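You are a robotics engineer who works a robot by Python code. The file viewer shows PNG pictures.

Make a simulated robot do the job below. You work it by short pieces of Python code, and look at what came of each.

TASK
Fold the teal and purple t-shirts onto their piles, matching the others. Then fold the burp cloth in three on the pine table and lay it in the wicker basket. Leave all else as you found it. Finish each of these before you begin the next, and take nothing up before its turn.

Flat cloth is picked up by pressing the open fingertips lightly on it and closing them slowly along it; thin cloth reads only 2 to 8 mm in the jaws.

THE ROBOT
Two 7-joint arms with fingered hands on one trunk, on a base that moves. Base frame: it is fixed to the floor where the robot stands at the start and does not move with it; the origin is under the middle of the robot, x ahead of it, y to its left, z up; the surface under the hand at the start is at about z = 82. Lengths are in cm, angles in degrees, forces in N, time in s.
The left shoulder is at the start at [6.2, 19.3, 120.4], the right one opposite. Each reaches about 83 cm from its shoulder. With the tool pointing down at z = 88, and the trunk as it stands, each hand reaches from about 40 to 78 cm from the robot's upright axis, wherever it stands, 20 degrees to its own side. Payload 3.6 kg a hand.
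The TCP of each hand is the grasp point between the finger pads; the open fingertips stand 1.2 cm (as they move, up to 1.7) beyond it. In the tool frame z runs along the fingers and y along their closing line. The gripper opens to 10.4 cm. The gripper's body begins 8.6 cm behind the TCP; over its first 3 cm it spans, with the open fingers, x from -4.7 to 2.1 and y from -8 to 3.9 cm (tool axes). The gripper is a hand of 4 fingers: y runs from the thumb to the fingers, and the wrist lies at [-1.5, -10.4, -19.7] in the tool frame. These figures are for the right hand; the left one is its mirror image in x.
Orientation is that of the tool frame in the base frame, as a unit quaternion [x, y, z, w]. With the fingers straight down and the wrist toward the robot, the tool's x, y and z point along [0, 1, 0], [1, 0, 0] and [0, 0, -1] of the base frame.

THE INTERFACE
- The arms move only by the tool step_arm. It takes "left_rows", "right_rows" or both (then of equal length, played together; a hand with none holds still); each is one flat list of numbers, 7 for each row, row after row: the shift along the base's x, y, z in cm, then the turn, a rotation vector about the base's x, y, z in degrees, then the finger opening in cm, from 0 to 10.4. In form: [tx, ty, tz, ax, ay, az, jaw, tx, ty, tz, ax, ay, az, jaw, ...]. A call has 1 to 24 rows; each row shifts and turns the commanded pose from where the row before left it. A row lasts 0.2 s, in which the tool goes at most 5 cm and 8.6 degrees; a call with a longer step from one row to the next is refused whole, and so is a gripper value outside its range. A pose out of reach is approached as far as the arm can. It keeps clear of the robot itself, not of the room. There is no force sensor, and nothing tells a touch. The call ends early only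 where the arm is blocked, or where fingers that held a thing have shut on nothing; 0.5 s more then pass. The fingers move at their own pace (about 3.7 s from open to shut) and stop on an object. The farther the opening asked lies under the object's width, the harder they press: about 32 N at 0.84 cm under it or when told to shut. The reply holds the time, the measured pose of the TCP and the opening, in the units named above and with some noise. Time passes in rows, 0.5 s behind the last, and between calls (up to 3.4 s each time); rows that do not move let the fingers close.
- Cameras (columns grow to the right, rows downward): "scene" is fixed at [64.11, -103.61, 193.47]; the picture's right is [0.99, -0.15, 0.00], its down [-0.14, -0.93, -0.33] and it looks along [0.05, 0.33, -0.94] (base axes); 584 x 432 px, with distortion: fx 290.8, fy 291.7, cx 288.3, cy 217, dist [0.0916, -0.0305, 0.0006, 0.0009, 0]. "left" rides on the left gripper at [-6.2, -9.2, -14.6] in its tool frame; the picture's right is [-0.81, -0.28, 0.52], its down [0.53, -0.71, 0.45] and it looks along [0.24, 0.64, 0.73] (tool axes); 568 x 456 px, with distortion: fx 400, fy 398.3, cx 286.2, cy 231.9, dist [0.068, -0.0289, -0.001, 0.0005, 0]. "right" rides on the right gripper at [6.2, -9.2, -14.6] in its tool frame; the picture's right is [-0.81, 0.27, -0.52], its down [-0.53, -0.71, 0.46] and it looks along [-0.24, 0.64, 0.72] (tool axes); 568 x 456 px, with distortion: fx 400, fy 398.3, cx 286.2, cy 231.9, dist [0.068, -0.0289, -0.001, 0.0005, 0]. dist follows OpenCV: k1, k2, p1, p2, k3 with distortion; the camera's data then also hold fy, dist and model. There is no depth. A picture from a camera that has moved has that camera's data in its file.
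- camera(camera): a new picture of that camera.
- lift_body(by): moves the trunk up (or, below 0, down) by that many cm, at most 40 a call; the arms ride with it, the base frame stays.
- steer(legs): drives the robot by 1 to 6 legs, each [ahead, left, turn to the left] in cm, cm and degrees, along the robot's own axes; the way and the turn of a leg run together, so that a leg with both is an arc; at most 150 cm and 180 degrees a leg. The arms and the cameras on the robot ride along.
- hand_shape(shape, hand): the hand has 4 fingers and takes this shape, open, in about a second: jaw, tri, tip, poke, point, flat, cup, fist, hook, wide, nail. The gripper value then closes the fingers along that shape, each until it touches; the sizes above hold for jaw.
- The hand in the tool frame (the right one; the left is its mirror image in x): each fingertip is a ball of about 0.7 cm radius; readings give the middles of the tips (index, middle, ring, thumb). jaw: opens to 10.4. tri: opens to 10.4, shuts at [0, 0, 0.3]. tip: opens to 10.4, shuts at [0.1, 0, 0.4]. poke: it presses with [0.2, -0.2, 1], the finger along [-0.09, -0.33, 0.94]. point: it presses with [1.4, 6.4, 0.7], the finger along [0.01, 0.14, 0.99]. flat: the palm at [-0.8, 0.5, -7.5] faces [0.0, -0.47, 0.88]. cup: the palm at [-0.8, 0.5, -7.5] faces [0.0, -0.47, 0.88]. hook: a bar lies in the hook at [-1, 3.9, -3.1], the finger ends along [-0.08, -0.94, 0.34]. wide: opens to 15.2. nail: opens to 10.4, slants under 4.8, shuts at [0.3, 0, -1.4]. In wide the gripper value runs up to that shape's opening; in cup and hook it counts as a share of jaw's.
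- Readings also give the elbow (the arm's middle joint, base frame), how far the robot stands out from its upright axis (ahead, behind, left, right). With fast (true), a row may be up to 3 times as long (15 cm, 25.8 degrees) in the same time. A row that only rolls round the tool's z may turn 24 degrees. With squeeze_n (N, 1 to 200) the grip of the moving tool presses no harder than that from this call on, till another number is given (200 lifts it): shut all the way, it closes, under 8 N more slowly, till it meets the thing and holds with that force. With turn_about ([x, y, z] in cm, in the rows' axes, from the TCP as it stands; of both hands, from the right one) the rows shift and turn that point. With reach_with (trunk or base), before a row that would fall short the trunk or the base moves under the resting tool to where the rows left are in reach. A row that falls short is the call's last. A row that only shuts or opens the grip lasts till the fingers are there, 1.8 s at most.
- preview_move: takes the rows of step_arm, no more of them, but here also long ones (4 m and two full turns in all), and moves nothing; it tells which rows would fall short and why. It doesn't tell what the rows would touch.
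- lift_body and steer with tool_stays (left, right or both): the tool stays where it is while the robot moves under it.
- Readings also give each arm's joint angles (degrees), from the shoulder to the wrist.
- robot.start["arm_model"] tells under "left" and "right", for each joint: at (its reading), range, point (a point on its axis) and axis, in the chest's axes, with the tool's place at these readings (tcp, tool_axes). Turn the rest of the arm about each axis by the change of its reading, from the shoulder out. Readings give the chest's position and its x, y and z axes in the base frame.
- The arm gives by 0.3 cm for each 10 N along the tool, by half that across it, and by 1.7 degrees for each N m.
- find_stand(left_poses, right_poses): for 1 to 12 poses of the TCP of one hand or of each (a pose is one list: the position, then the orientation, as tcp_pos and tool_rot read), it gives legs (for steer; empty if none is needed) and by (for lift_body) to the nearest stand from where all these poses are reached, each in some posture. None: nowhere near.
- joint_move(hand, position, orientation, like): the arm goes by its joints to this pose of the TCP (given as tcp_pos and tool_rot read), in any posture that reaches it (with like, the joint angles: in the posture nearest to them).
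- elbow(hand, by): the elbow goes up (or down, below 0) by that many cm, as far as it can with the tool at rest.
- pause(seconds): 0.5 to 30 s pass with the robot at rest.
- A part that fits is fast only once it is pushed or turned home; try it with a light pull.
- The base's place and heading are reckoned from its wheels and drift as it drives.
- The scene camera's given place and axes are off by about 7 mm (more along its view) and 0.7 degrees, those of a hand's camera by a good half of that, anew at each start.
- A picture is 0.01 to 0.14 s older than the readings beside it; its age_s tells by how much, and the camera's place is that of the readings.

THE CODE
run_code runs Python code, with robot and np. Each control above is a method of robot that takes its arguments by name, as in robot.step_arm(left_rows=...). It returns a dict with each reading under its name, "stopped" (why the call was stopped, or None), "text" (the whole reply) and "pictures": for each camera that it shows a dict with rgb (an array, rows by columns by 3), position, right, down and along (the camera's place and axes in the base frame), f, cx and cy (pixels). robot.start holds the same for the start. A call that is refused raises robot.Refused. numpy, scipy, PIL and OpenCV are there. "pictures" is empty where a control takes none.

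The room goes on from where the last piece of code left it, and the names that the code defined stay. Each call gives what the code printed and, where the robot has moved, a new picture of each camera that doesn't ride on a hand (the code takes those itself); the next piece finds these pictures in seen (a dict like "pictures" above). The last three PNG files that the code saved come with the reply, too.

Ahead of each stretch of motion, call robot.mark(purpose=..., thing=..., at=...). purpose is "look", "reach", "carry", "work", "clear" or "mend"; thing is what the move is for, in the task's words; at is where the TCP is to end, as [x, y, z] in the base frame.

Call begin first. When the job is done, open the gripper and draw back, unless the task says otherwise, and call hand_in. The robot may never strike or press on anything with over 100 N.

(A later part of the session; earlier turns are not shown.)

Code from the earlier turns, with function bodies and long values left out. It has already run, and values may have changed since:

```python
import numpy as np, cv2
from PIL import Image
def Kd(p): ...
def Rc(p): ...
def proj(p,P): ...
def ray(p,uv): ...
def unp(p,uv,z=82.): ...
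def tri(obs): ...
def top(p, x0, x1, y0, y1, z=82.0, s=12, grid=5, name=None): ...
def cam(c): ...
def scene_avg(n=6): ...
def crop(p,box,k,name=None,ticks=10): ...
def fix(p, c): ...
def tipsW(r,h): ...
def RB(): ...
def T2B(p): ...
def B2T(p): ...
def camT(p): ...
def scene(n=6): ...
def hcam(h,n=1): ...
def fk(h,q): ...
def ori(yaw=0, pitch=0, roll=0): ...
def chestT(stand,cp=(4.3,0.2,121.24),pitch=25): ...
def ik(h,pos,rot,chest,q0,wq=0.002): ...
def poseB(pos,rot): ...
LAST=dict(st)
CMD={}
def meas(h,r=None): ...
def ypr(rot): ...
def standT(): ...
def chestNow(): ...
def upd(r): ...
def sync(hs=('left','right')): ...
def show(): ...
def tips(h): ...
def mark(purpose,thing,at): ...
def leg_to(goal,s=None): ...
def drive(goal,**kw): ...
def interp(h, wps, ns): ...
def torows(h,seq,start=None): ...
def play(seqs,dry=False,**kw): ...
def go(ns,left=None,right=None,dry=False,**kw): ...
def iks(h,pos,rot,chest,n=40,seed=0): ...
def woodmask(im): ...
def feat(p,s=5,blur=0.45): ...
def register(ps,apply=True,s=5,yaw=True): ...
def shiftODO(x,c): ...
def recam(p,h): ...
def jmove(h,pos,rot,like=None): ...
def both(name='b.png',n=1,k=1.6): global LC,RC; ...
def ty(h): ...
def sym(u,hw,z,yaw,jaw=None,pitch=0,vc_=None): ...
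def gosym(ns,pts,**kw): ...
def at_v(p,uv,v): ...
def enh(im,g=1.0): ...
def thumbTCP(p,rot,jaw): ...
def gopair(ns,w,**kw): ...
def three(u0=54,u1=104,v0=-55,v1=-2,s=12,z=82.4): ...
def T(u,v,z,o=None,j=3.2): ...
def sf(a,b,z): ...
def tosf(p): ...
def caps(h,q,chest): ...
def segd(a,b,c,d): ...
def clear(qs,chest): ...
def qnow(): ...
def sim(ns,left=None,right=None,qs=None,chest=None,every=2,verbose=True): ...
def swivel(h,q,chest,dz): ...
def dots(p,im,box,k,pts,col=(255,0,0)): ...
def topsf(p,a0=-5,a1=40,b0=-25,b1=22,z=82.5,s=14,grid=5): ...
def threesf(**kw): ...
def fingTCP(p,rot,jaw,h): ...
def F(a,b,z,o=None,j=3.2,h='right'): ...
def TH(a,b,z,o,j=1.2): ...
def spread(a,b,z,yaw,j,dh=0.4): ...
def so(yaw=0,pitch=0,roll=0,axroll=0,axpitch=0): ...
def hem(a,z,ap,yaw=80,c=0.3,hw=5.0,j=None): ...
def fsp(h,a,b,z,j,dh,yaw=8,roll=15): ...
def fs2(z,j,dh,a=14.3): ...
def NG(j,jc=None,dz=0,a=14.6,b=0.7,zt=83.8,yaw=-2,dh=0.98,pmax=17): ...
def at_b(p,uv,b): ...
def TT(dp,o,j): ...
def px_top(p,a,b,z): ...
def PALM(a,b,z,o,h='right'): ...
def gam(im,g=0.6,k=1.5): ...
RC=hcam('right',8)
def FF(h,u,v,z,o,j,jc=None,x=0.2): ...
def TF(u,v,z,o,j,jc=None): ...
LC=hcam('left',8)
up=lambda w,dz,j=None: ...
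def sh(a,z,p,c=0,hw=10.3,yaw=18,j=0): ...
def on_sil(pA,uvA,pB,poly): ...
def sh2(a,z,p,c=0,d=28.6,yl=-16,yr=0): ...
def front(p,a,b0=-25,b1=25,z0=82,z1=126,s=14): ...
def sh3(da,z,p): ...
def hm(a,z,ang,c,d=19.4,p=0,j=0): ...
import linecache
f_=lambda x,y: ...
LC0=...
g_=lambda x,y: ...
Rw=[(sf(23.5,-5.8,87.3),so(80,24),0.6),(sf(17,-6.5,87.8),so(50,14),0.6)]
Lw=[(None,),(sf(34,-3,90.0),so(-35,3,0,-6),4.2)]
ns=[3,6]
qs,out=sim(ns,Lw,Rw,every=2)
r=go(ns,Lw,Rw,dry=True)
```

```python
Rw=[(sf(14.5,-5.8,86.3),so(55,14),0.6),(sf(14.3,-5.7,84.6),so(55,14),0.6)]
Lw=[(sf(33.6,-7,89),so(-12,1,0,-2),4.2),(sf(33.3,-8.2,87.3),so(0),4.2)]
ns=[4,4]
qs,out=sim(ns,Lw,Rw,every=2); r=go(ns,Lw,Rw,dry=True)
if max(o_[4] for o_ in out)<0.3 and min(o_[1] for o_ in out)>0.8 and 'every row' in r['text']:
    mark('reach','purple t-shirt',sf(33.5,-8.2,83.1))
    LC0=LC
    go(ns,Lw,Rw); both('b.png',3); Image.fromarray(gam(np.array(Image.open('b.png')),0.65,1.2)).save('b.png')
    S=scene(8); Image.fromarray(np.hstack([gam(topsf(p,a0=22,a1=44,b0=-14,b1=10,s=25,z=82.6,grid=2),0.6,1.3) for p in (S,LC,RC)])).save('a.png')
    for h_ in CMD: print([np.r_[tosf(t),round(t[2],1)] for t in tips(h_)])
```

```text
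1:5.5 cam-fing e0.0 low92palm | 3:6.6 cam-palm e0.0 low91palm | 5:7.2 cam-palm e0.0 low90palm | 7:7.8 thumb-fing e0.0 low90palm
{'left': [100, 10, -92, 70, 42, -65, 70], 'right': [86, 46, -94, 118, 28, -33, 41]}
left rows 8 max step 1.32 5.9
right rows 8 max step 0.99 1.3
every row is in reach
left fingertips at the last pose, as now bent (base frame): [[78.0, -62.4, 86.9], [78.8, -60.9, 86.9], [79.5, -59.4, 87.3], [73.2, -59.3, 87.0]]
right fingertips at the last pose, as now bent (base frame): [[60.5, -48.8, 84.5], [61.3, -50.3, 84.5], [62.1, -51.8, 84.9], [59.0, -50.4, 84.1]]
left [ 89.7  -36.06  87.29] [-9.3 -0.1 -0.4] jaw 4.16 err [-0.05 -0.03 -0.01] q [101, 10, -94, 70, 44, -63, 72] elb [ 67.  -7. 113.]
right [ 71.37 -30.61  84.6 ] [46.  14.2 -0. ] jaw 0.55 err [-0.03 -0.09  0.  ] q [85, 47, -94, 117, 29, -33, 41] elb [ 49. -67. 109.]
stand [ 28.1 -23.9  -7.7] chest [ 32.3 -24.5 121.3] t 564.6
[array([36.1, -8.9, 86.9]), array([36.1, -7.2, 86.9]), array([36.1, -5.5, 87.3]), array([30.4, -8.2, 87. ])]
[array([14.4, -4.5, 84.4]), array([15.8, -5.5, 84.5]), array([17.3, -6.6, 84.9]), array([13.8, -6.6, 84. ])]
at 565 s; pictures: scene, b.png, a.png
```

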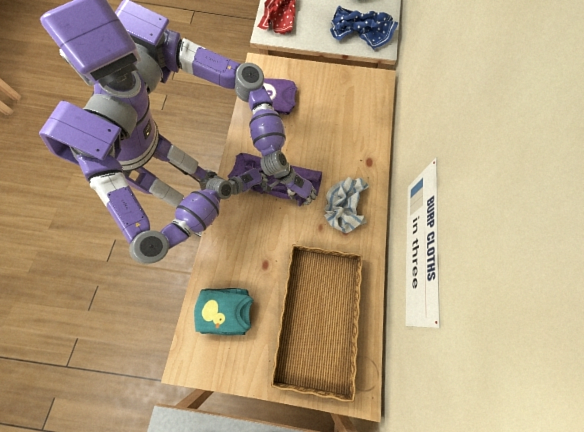

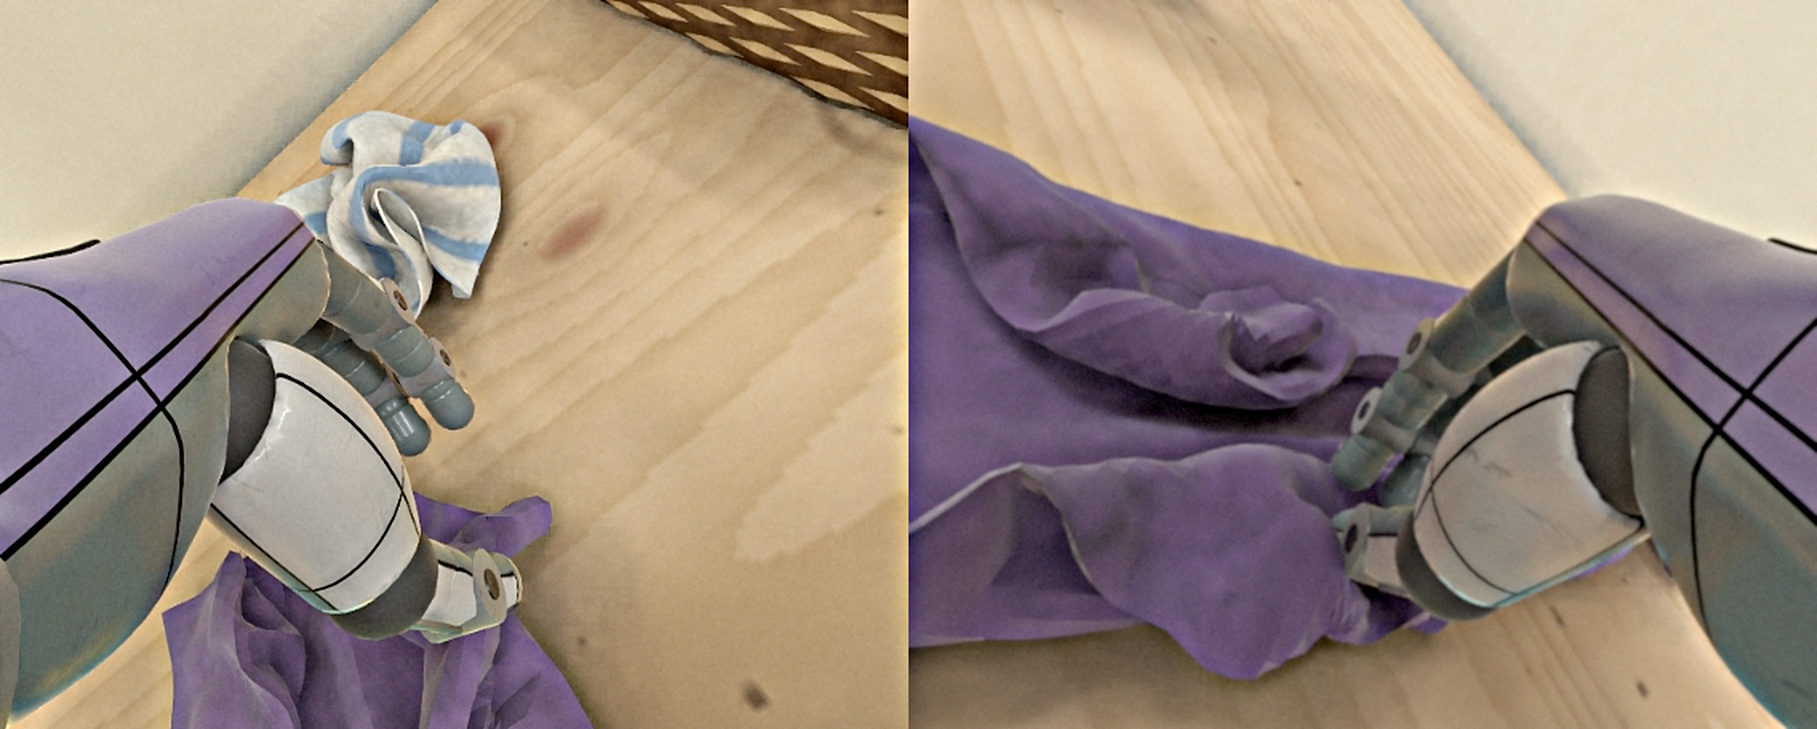

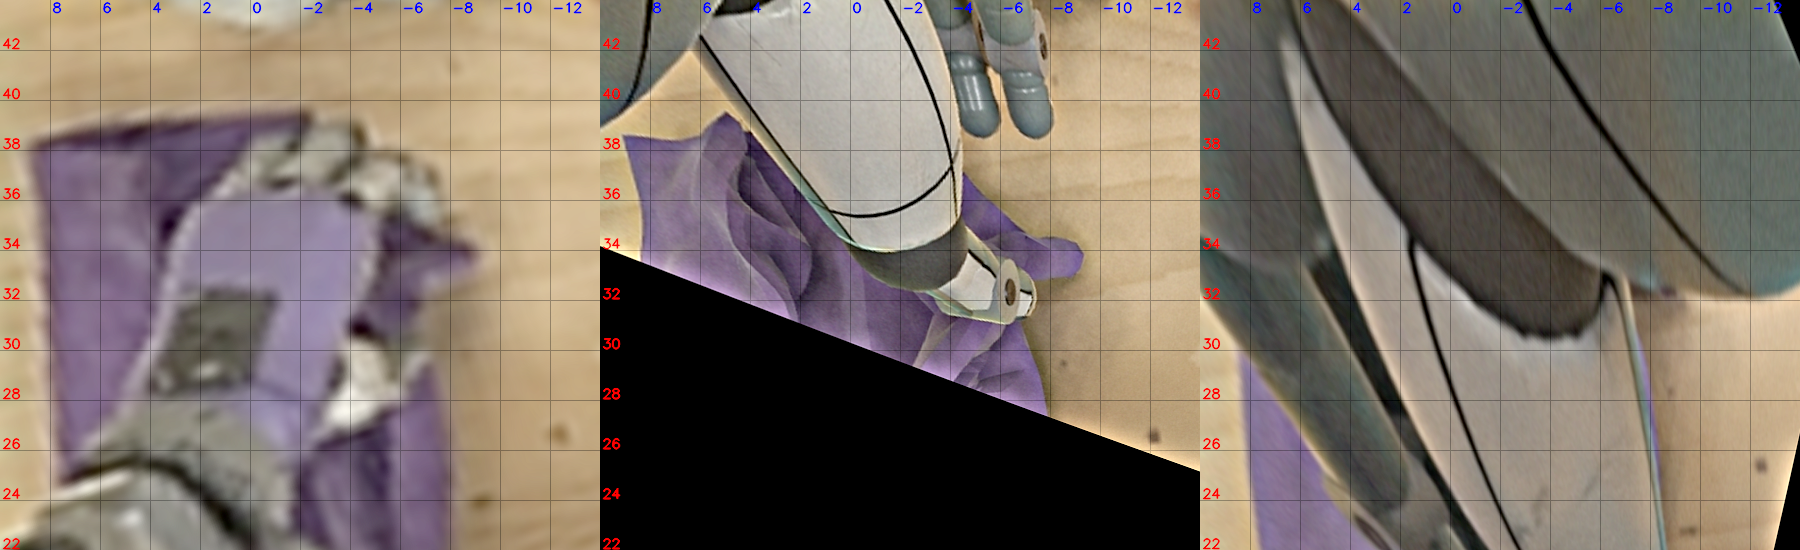

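```python
pl=(sf(33.7,-8.35,83.1),so(0),3.8)
go([5,9,3],left=[pl,(pl[0]+[0,0,.05],None,0),(None,)],squeeze_n=20)
print(LAST['left_fingertips'])
Lw=[(sf(35.3,-8.6,85.2),so(0,4,0,-10),0),(sf(37.2,-8.0,87.0),so(0,6,0,-25),0)]
qs,out=sim([4,4],left=Lw,every=2)
mark('work','purple t-shirt',sf(37.5,-2,85.5))
go([4,4],left=Lw); both('b.png',3); Image.fromarray(gam(np.array(Image.open('b.png')),0.65,1.2)).save('b.png')
S=scene(8); Image.fromarray(np.hstack([gam(topsf(p,a0=22,a1=44,b0=-14,b1=10,s=25,z=82.6,grid=2),0.6,1.3) for p in (S,LC)])).save('a.png'); print(LAST['left_fingertips'])
```

```text
left [ 90.07 -36.26  83.17] [-9.4 -0.1 -0.4] jaw 0.39 err [-0.06 -0.02  0.02] q [97, 7, -95, 63, 41, -59, 71] elb [ 66.  -9. 111.]
right [ 71.34 -30.58  84.59] [46.  14.1  0.1] jaw 0.68 err [-0.06 -0.05 -0.01] q [85, 47, -94, 117, 29, -33, 41] elb [ 49. -67. 109.]
stand [ 28.1 -23.9  -7.7] chest [ 32.2 -24.5 121.3] t 568.9
[[-0.65, 1.01, 0.42], [1.07, 0.68, 0.27], [2.82, 0.5, 0.0], [-0.15, -0.13, -0.03]]
1:5.7 fore2-fing e0.0 low90palm | 3:6.3 fore2-fing e0.0 low90palm | 5:7.2 fore2-fing e0.0 low91palm | 7:8.3 fore2-fing e0.0 low91palm
{'left': [93, 18, -86, 68, 41, -38, 77], 'right': [85, 47, -94, 117, 29, -33, 41]}
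left [ 93.62 -36.46  87.03] [ -7.    5.4 -25.3] jaw 0.29 err [-0.02 -0.01  0.03] q [94, 18, -87, 68, 42, -38, 77] elb [ 66.  -3. 110.]
right [ 71.35 -30.59  84.59] [46.  14.1  0.1] jaw 0.53 err [-0.05 -0.06 -0.01] q [86, 47, -94, 118, 29, -33, 41] elb [ 49. -67. 109.]
stand [ 28.1 -23.9  -7.7] chest [ 32.3 -24.5 121.2] t 571.2
[[-0.61, 0.93, 0.47], [1.14, 0.55, 0.31], [2.85, 0.44, -0.02], [-0.05, -0.12, 0.07]]
at 575 s; pictures: scene, b.png, a.png
```

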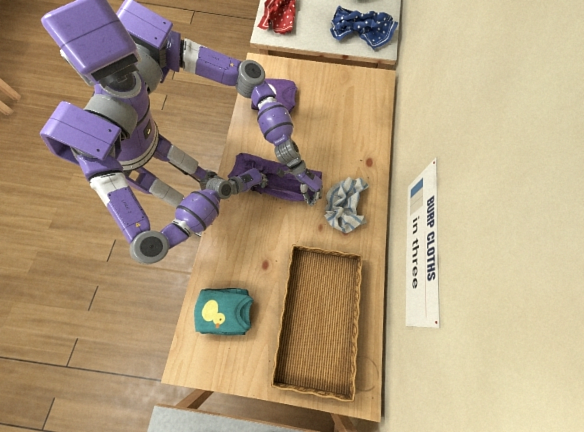

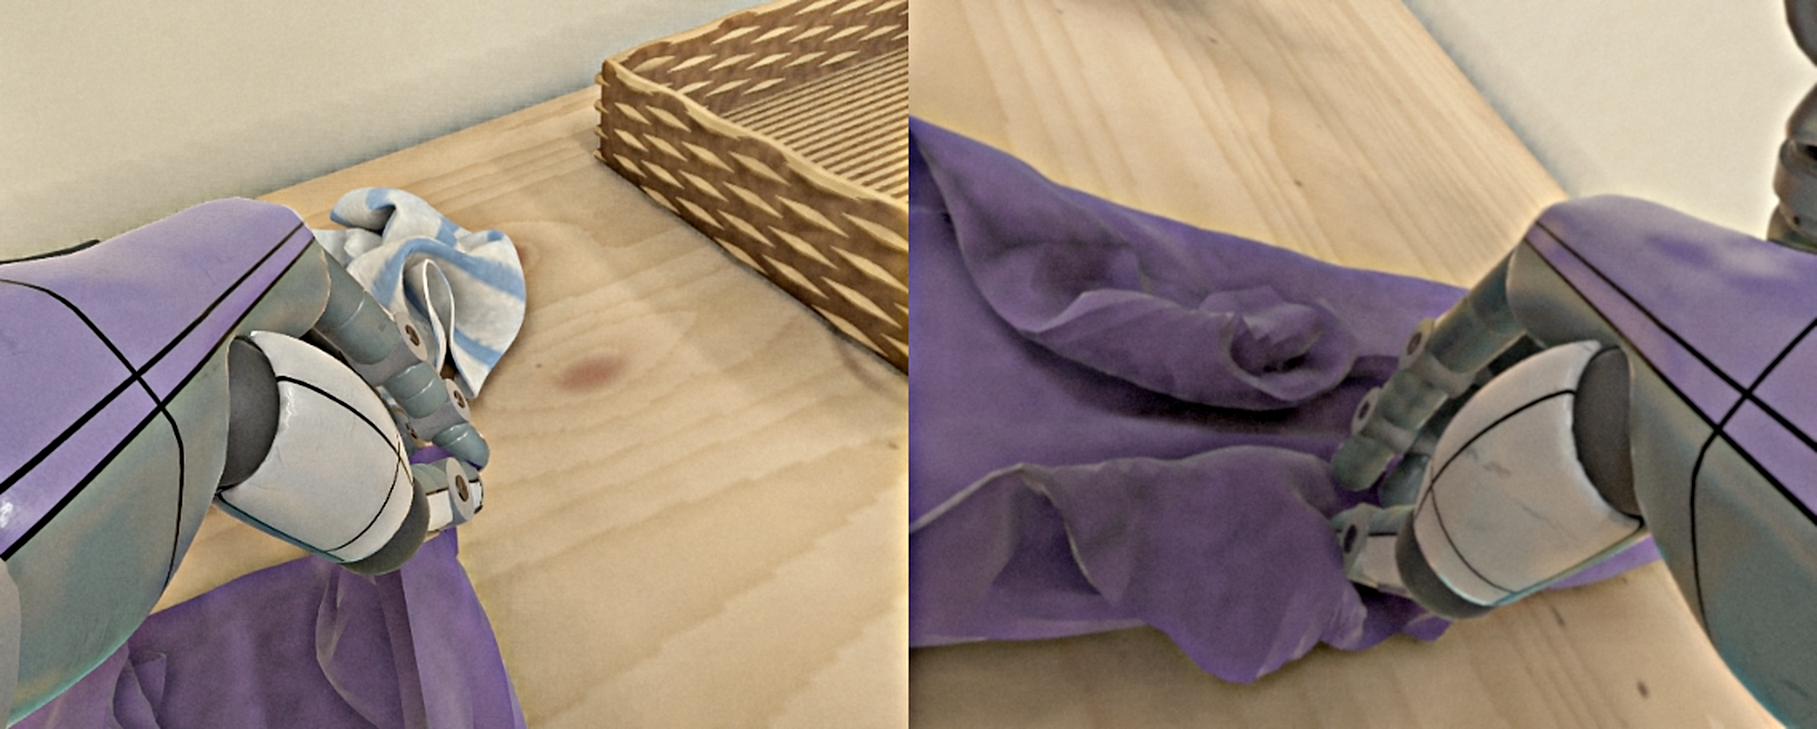

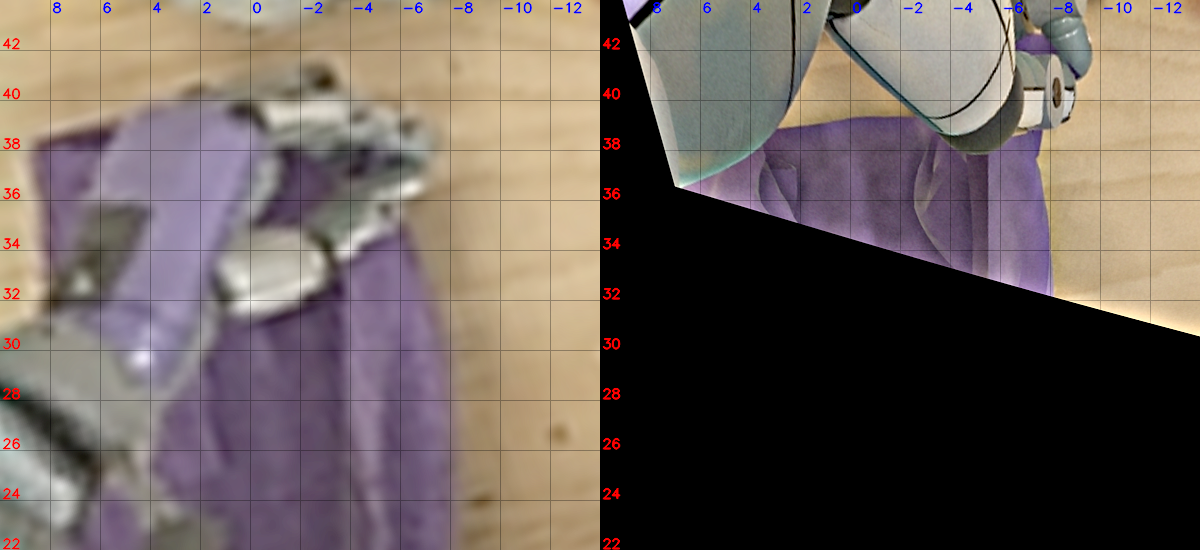

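```python
Lw=[(sf(37.3,-10.0,85.0),so(0,6,0,-30),0),(sf(37.4,-8.3,86.0),so(0,4,0,-50),0),(sf(37.5,-4.5,86.1),so(0,2,0,-64),0)]
ns=[4,4,5]
qs,out=sim(ns,left=Lw,every=2); r=go(ns,left=Lw,dry=True)
if max(o_[4] for o_ in out)<0.3 and min(o_[1] for o_ in out)>0.8 and 'every row' in r['text'] and min(o_[5] for o_ in out)>84.4:
    go(ns,left=Lw); both('b.png',3); Image.fromarray(gam(np.array(Image.open('b.png')),0.65,1.2)).save('b.png')
    S=scene(8); Image.fromarray(np.hstack([gam(topsf(p,a0=22,a1=44,b0=-14,b1=10,s=25,z=82.8,grid=2),0.6,1.3) for p in (S,LC)])).save('a.png'); print(LAST['left_fingertips'])
```

```text
0:7.5 fore2-fing e0.0 low90palm | 2:6.5 fore2-fing e0.0 low89palm | 4:6.9 fore2-fing e0.0 low88palm | 6:8.8 cam-fing e0.0 low88palm | 8:9.8 cam-fing e0.0 low87palm | 10:11.1 cam-fing e0.0 low86palm | 12:12.9 cam-fing e0.0 low85palm
{'left': [71, 16, -48, 48, 111, -29, -3], 'right': [86, 47, -94, 118, 29, -33, 41]}
left rows 13 max step 1.17 5.0
every row is in reach
left fingertips at the last pose, as now bent (base frame): [[81.8, -60.3, 86.4], [81.8, -59.2, 84.9], [82.0, -58.2, 83.6], [81.2, -59.2, 86.2]]
left [ 94.44 -33.13  86.14] [ -7.6   0.7 -64.1] jaw 0.04 err [-0.06 -0.08  0.04] q [74, 18, -56, 48, 122, -27, -7] elb [ 61.  -1. 102.]
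right [ 71.34 -30.57  84.6 ] [46.  14.1  0.1] jaw 0.29 err [-0.06 -0.04  0.  ] q [85, 47, -94, 118, 29, -33, 41] elb [ 49. -67. 109.]
stand [ 28.1 -23.9  -7.7] chest [ 32.3 -24.5 121.3] t 578.9
[[-0.71, 0.99, 0.51], [1.03, 0.55, 0.28], [2.77, 0.22, -0.02], [-0.13, 0.1, 0.0]]
at 579 s; pictures: scene, b.png, a.png
```

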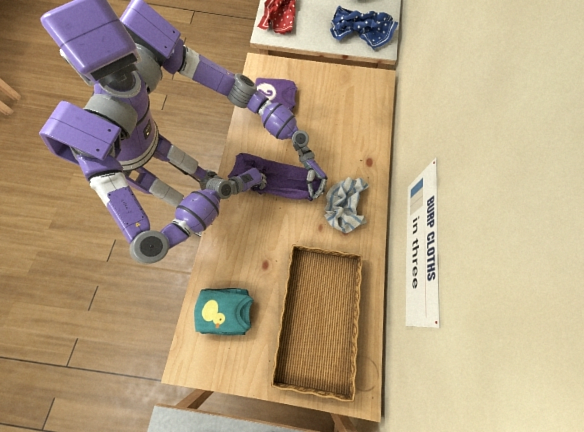

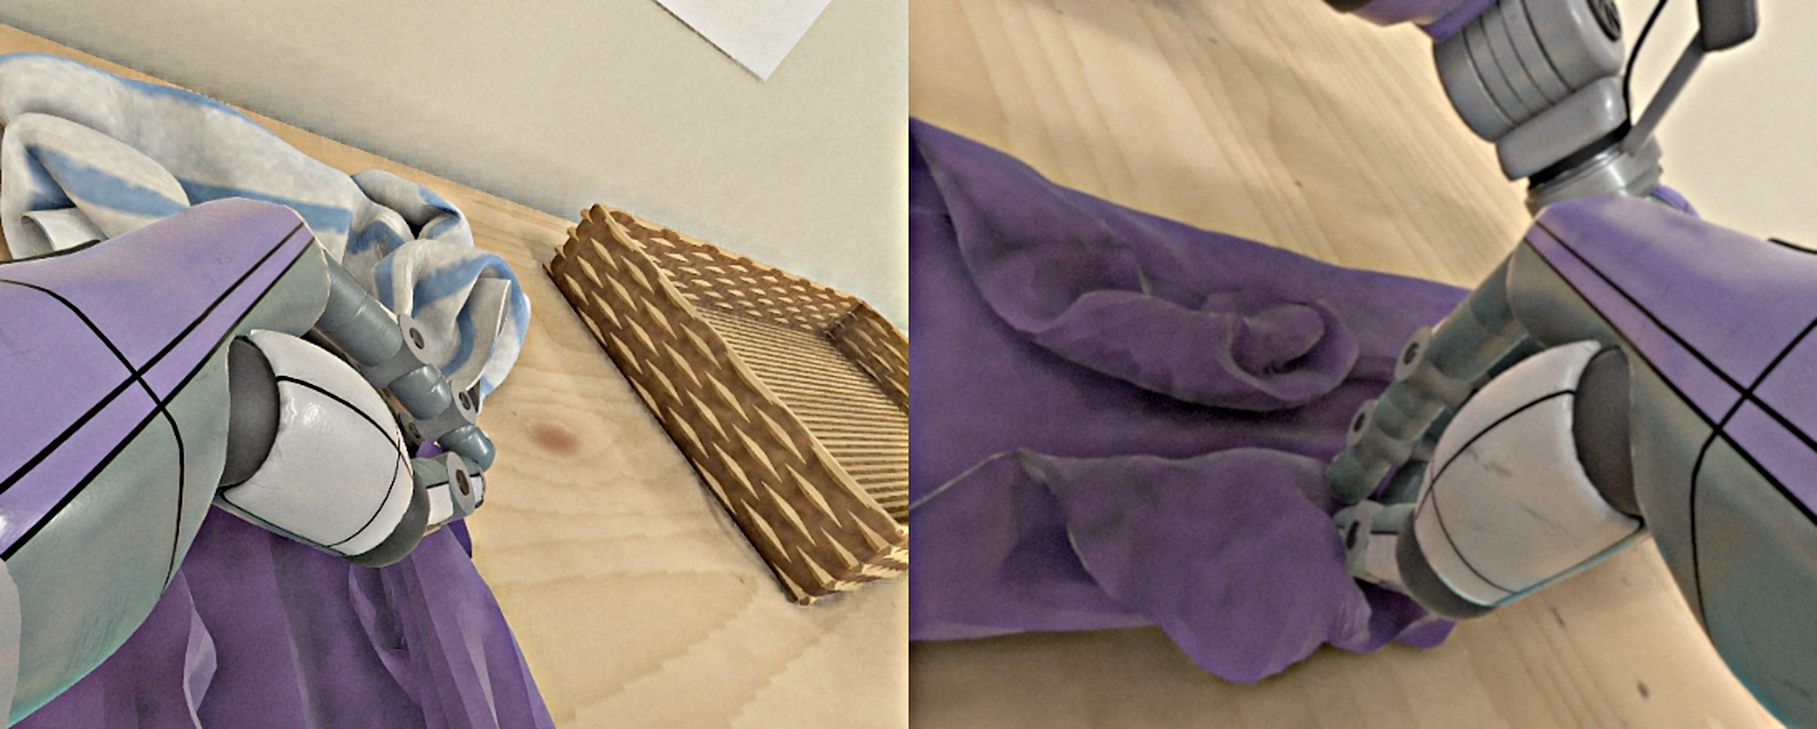

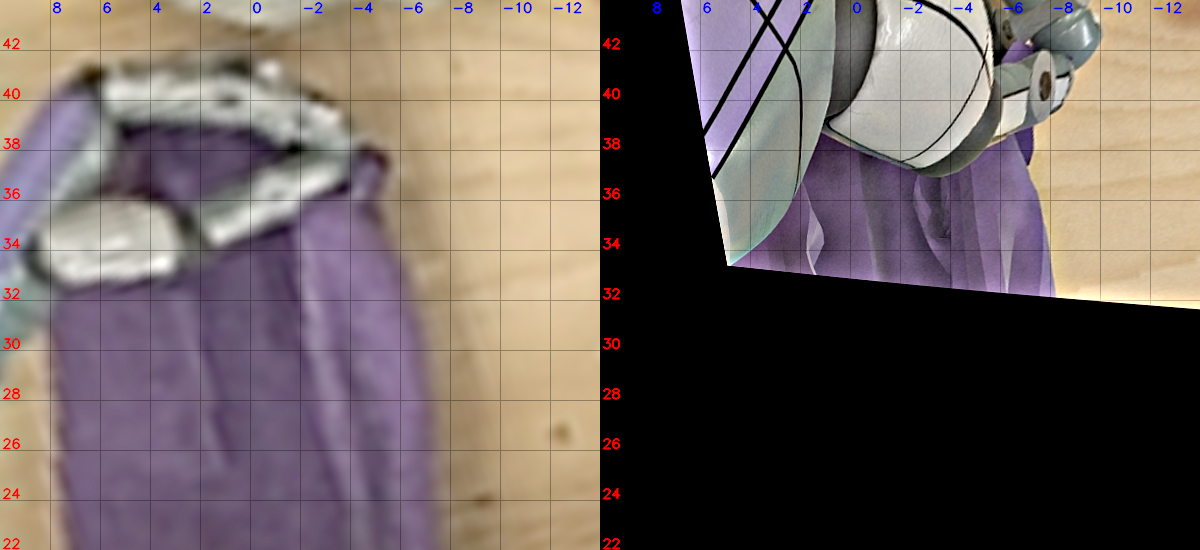

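```python
Lw=[(sf(37.5,-3.2,85.7),so(0,2,0,-60),0),(sf(37.6,-3.0,85.7),None,2.6),(sf(37.6,0.5,88.5),so(-2,2,0,-50),3.0),(sf(35,8,90),so(-60,4,0,-10),3.6)]
Rw=[(None,),(None,),(sf(14.8,-6.2,88.5),so(57,12),1.5),(sf(30,-10,90),so(70,4),3.6)]
ns=[3,6,4,10]
qs,out=sim(ns,Lw,Rw,every=2); r=go(ns,Lw,Rw,dry=True)
if max(o_[4] for o_ in out)<0.3 and min(o_[1] for o_ in out)>0.8 and 'every row' in r['text'] and min(o_[5] for o_ in out)>84.4:
    mark('clear','purple t-shirt',Lw[-1][0])
    go(ns,Lw,Rw); both('b.png',3); Image.fromarray(gam(np.array(Image.open('b.png')),0.65,1.2)).save('b.png')
    S=scene(8); Image.fromarray(np.hstack([gam(topsf(p,a0=-2,a1=44,b0=-14,b1=14,s=19,z=83,grid=2),0.6,1.3) for p in (S,LC,RC)])).save('a.png')
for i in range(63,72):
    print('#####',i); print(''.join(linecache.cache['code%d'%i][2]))
```

```text
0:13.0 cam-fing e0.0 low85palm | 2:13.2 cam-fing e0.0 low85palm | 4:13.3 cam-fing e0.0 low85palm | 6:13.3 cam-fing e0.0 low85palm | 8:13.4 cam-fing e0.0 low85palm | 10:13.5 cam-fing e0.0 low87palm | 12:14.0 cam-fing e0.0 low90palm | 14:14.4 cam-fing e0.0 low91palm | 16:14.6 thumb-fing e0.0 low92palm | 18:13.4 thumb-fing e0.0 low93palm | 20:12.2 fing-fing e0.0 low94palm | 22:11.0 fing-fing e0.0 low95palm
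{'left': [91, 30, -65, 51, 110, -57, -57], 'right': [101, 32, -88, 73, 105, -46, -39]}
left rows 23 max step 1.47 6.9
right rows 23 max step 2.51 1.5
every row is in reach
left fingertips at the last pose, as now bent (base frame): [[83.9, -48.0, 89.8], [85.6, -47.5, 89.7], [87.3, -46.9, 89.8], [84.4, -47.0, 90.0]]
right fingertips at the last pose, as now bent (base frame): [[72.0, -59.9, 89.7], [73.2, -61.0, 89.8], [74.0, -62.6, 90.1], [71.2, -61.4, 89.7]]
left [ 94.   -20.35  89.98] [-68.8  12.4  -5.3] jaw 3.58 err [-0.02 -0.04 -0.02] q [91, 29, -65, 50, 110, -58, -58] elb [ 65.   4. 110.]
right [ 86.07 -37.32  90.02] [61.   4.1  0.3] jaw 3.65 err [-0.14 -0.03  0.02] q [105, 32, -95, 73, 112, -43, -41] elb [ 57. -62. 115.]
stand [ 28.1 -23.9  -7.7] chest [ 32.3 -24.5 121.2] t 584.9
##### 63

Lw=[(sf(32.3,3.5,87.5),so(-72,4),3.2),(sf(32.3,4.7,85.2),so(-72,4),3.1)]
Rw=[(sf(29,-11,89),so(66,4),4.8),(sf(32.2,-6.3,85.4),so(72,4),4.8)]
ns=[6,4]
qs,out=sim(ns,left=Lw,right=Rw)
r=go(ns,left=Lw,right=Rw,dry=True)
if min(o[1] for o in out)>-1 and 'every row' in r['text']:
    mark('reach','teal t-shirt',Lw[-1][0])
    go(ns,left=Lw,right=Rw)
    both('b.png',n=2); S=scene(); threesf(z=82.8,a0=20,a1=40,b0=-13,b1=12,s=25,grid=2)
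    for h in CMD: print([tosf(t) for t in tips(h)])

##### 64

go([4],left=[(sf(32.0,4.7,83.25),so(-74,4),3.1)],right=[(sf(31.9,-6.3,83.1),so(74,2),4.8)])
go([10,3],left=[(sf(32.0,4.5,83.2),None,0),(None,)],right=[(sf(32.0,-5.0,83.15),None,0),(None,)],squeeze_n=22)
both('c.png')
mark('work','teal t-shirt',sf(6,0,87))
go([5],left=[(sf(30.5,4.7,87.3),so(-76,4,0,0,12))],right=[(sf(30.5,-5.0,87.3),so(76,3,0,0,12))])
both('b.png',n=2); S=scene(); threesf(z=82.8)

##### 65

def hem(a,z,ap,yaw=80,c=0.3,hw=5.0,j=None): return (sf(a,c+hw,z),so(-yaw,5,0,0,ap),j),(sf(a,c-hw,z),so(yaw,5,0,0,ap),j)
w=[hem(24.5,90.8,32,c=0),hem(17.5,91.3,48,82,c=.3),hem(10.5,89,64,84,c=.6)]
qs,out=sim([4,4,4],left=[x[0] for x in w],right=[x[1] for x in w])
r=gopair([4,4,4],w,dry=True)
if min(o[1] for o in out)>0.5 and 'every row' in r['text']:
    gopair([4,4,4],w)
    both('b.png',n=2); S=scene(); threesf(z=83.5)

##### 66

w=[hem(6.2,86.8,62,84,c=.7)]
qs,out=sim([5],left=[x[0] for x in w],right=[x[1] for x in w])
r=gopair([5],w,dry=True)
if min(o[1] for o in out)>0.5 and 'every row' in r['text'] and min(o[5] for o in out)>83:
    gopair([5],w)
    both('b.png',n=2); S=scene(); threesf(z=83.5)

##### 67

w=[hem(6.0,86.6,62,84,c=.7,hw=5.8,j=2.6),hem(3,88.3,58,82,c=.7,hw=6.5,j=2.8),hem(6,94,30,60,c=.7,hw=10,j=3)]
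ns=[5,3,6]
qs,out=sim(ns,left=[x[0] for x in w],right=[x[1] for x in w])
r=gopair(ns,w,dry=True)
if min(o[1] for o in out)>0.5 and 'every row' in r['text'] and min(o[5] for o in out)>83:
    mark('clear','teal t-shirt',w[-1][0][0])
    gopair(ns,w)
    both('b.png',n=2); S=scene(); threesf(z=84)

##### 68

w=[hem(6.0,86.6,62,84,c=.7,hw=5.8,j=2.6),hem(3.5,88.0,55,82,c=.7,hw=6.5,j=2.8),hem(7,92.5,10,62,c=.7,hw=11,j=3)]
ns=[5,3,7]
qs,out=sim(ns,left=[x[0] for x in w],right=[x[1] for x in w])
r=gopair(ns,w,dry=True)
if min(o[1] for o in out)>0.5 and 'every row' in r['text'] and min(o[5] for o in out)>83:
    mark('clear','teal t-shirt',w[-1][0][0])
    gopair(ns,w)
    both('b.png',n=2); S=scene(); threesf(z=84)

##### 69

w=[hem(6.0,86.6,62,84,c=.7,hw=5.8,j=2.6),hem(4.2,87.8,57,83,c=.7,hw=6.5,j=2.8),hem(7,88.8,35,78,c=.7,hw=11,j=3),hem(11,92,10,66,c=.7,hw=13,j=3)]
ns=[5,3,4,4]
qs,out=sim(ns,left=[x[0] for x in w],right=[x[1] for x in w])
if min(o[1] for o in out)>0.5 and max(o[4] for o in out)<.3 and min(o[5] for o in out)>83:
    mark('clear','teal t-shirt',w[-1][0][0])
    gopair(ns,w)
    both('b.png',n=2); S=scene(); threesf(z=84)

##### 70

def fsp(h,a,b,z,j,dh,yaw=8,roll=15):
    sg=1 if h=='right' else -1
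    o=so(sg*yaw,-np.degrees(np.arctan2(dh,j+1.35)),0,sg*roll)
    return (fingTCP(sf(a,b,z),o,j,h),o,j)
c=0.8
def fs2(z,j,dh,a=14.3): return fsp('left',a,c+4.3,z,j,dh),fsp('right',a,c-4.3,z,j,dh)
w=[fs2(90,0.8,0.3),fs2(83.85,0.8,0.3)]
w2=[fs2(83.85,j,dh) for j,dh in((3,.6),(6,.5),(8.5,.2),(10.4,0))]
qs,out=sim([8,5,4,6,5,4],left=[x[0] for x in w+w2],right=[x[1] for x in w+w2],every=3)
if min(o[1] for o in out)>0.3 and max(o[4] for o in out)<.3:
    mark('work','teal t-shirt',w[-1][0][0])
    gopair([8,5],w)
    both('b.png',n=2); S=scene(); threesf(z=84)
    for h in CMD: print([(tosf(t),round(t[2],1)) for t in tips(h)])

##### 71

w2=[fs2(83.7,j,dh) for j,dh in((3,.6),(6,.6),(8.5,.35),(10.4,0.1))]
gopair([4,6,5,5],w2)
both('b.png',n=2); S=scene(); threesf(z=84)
at 585 s; pictures: scene, b.png, a.png
```

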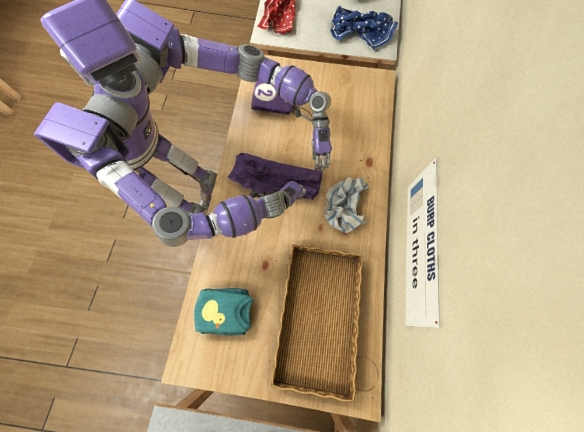

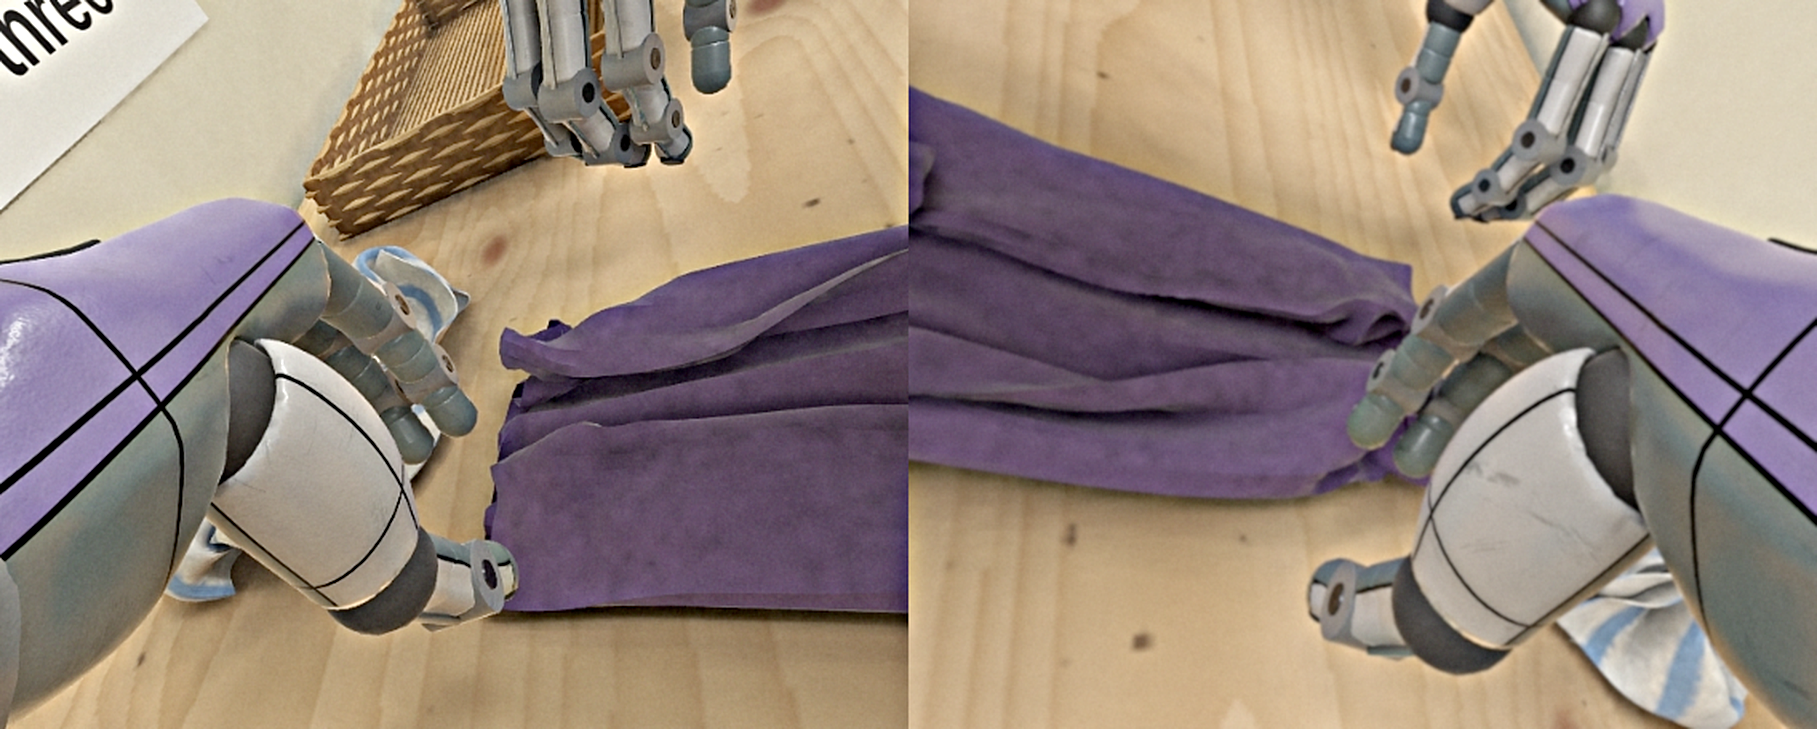

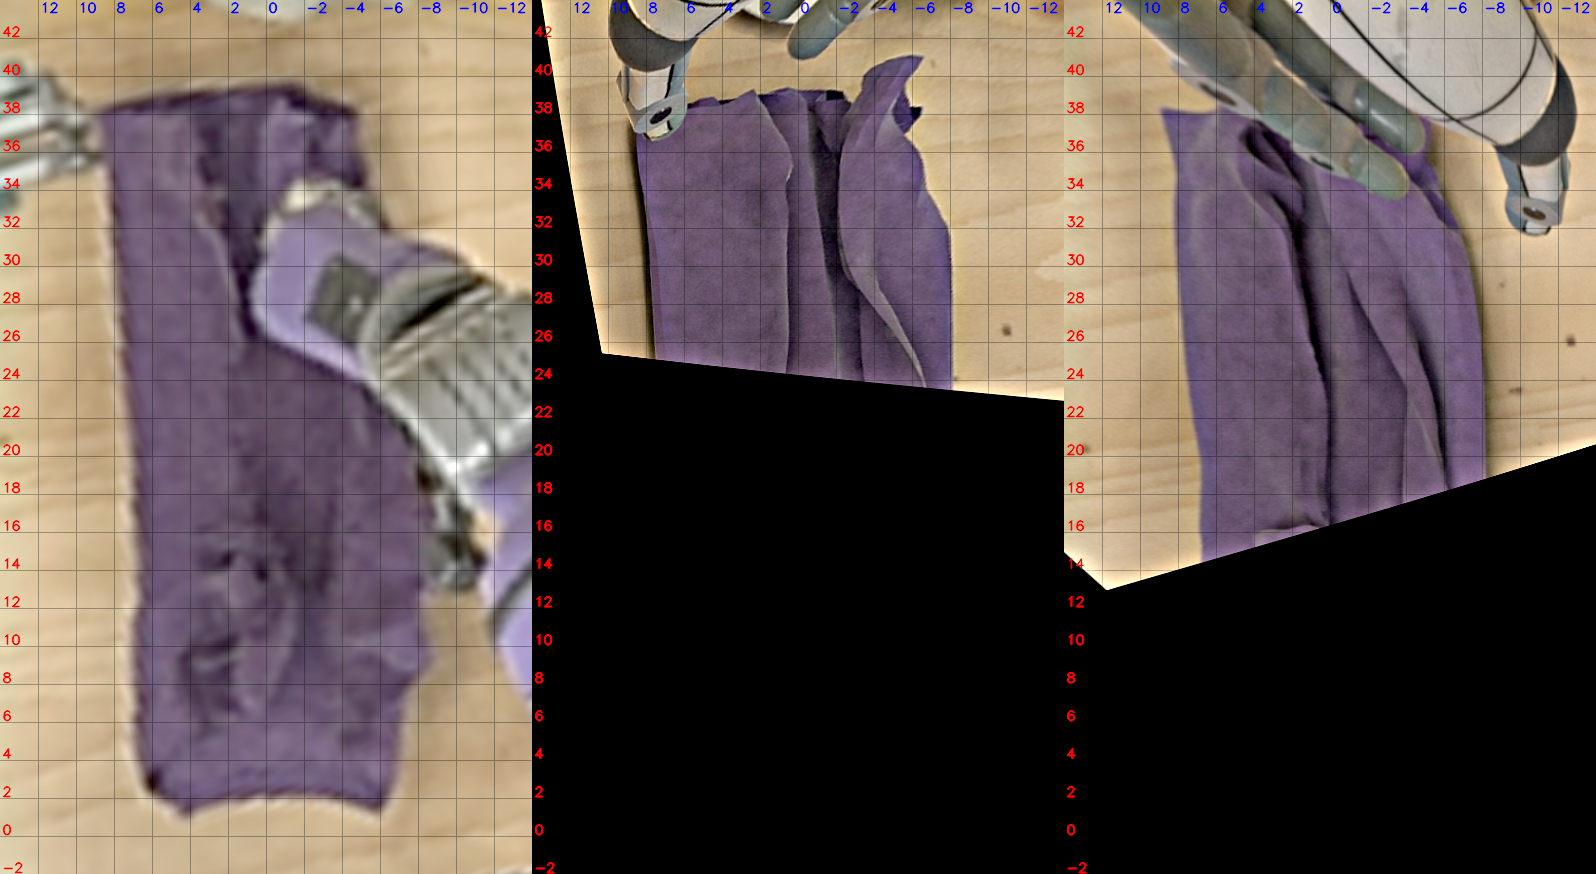

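```python
sync()
pl=(sf(36.0,6.95,83.3),so(-70,4,0,0,6),3.7); pr=(sf(35.9,-3.9,83.3),so(70,4,0,0,6),4.0)
Lw=[up(pl,4.5),up(pl,2.6)]; Rw=[up(pr,5.0),up(pr,3.2)]
ns=[5,2]
qs,out=sim(ns+[3],Lw+[pl],Rw+[pr],every=2); r=go(ns+[3],Lw+[pl],Rw+[pr],dry=True)
if max(o_[4] for o_ in out)<0.1 and min(o_[1] for o_ in out)>-0.5 and 'every row' in r['text']:
    mark('reach','purple t-shirt',pl[0])
    go(ns,Lw,Rw); both('b.png',3); S=scene(6); Image.fromarray(np.hstack([gam(topsf(p,a0=24,a1=44,b0=-12,b1=14,s=23,z=83,grid=2),0.6,1.3) for p in (S,LC,RC)])).save('a.png')
    Image.fromarray(gam(np.array(Image.open('b.png')),0.65,1.2)).save('b.png')
    for h_ in CMD: print([np.r_[tosf(t),round(t[2],1)] for t in tips(h_)])
```

```text
1:5.8 fing-fing e0.0 low94palm | 3:2.9 fing-fing e0.0 low94palm | 5:2.3 fing-fing e0.0 low92palm | 7:2.3 fing-fing e0.0 low90palm | 9:2.3 fing-fing e0.0 low89palm
{'left': [90, 21, -67, 38, 105, -55, -75], 'right': [96, 12, -90, 41, 114, -40, -59]}
left rows 10 max step 1.02 3.1
right rows 10 max step 2.79 1.2
every row is in reach
left fingertips at the last pose, as now bent (base frame): [[84.1, -50.7, 83.1], [85.8, -50.9, 83.3], [87.5, -51.0, 83.9], [85.3, -45.7, 82.7]]
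right fingertips at the last pose, as now bent (base frame): [[81.5, -55.8, 83.1], [82.7, -57.0, 83.3], [83.9, -58.1, 83.9], [78.4, -59.7, 82.9]]
left [ 94.84 -21.52  85.96] [-79.8   6.3   5.8] jaw 3.64 err [ 0.   -0.01  0.06] q [91, 24, -67, 44, 103, -56, -70] elb [ 65.   1. 109.]
right [ 93.05 -32.18  86.47] [61.3  6.  -5.8] jaw 4.07 err [ 0.04  0.02 -0.03] q [100, 14, -92, 48, 113, -40, -53] elb [ 60. -53. 112.]
stand [ 28.1 -23.9  -7.7] chest [ 32.3 -24.5 121.2] t 586.8
[array([36.4,  4.4, 85.8]), array([37.9,  5. , 85.9]), array([39.5,  5.6, 86.5]), array([35.2,  9.4, 85.3])]
[array([36.3, -1.1, 86.2]), array([37.9, -1.7, 86.5]), array([39.4, -2.3, 87.1]), array([35.1, -6.5, 86. ])]
at 587 s; pictures: scene, a.png, b.png
```

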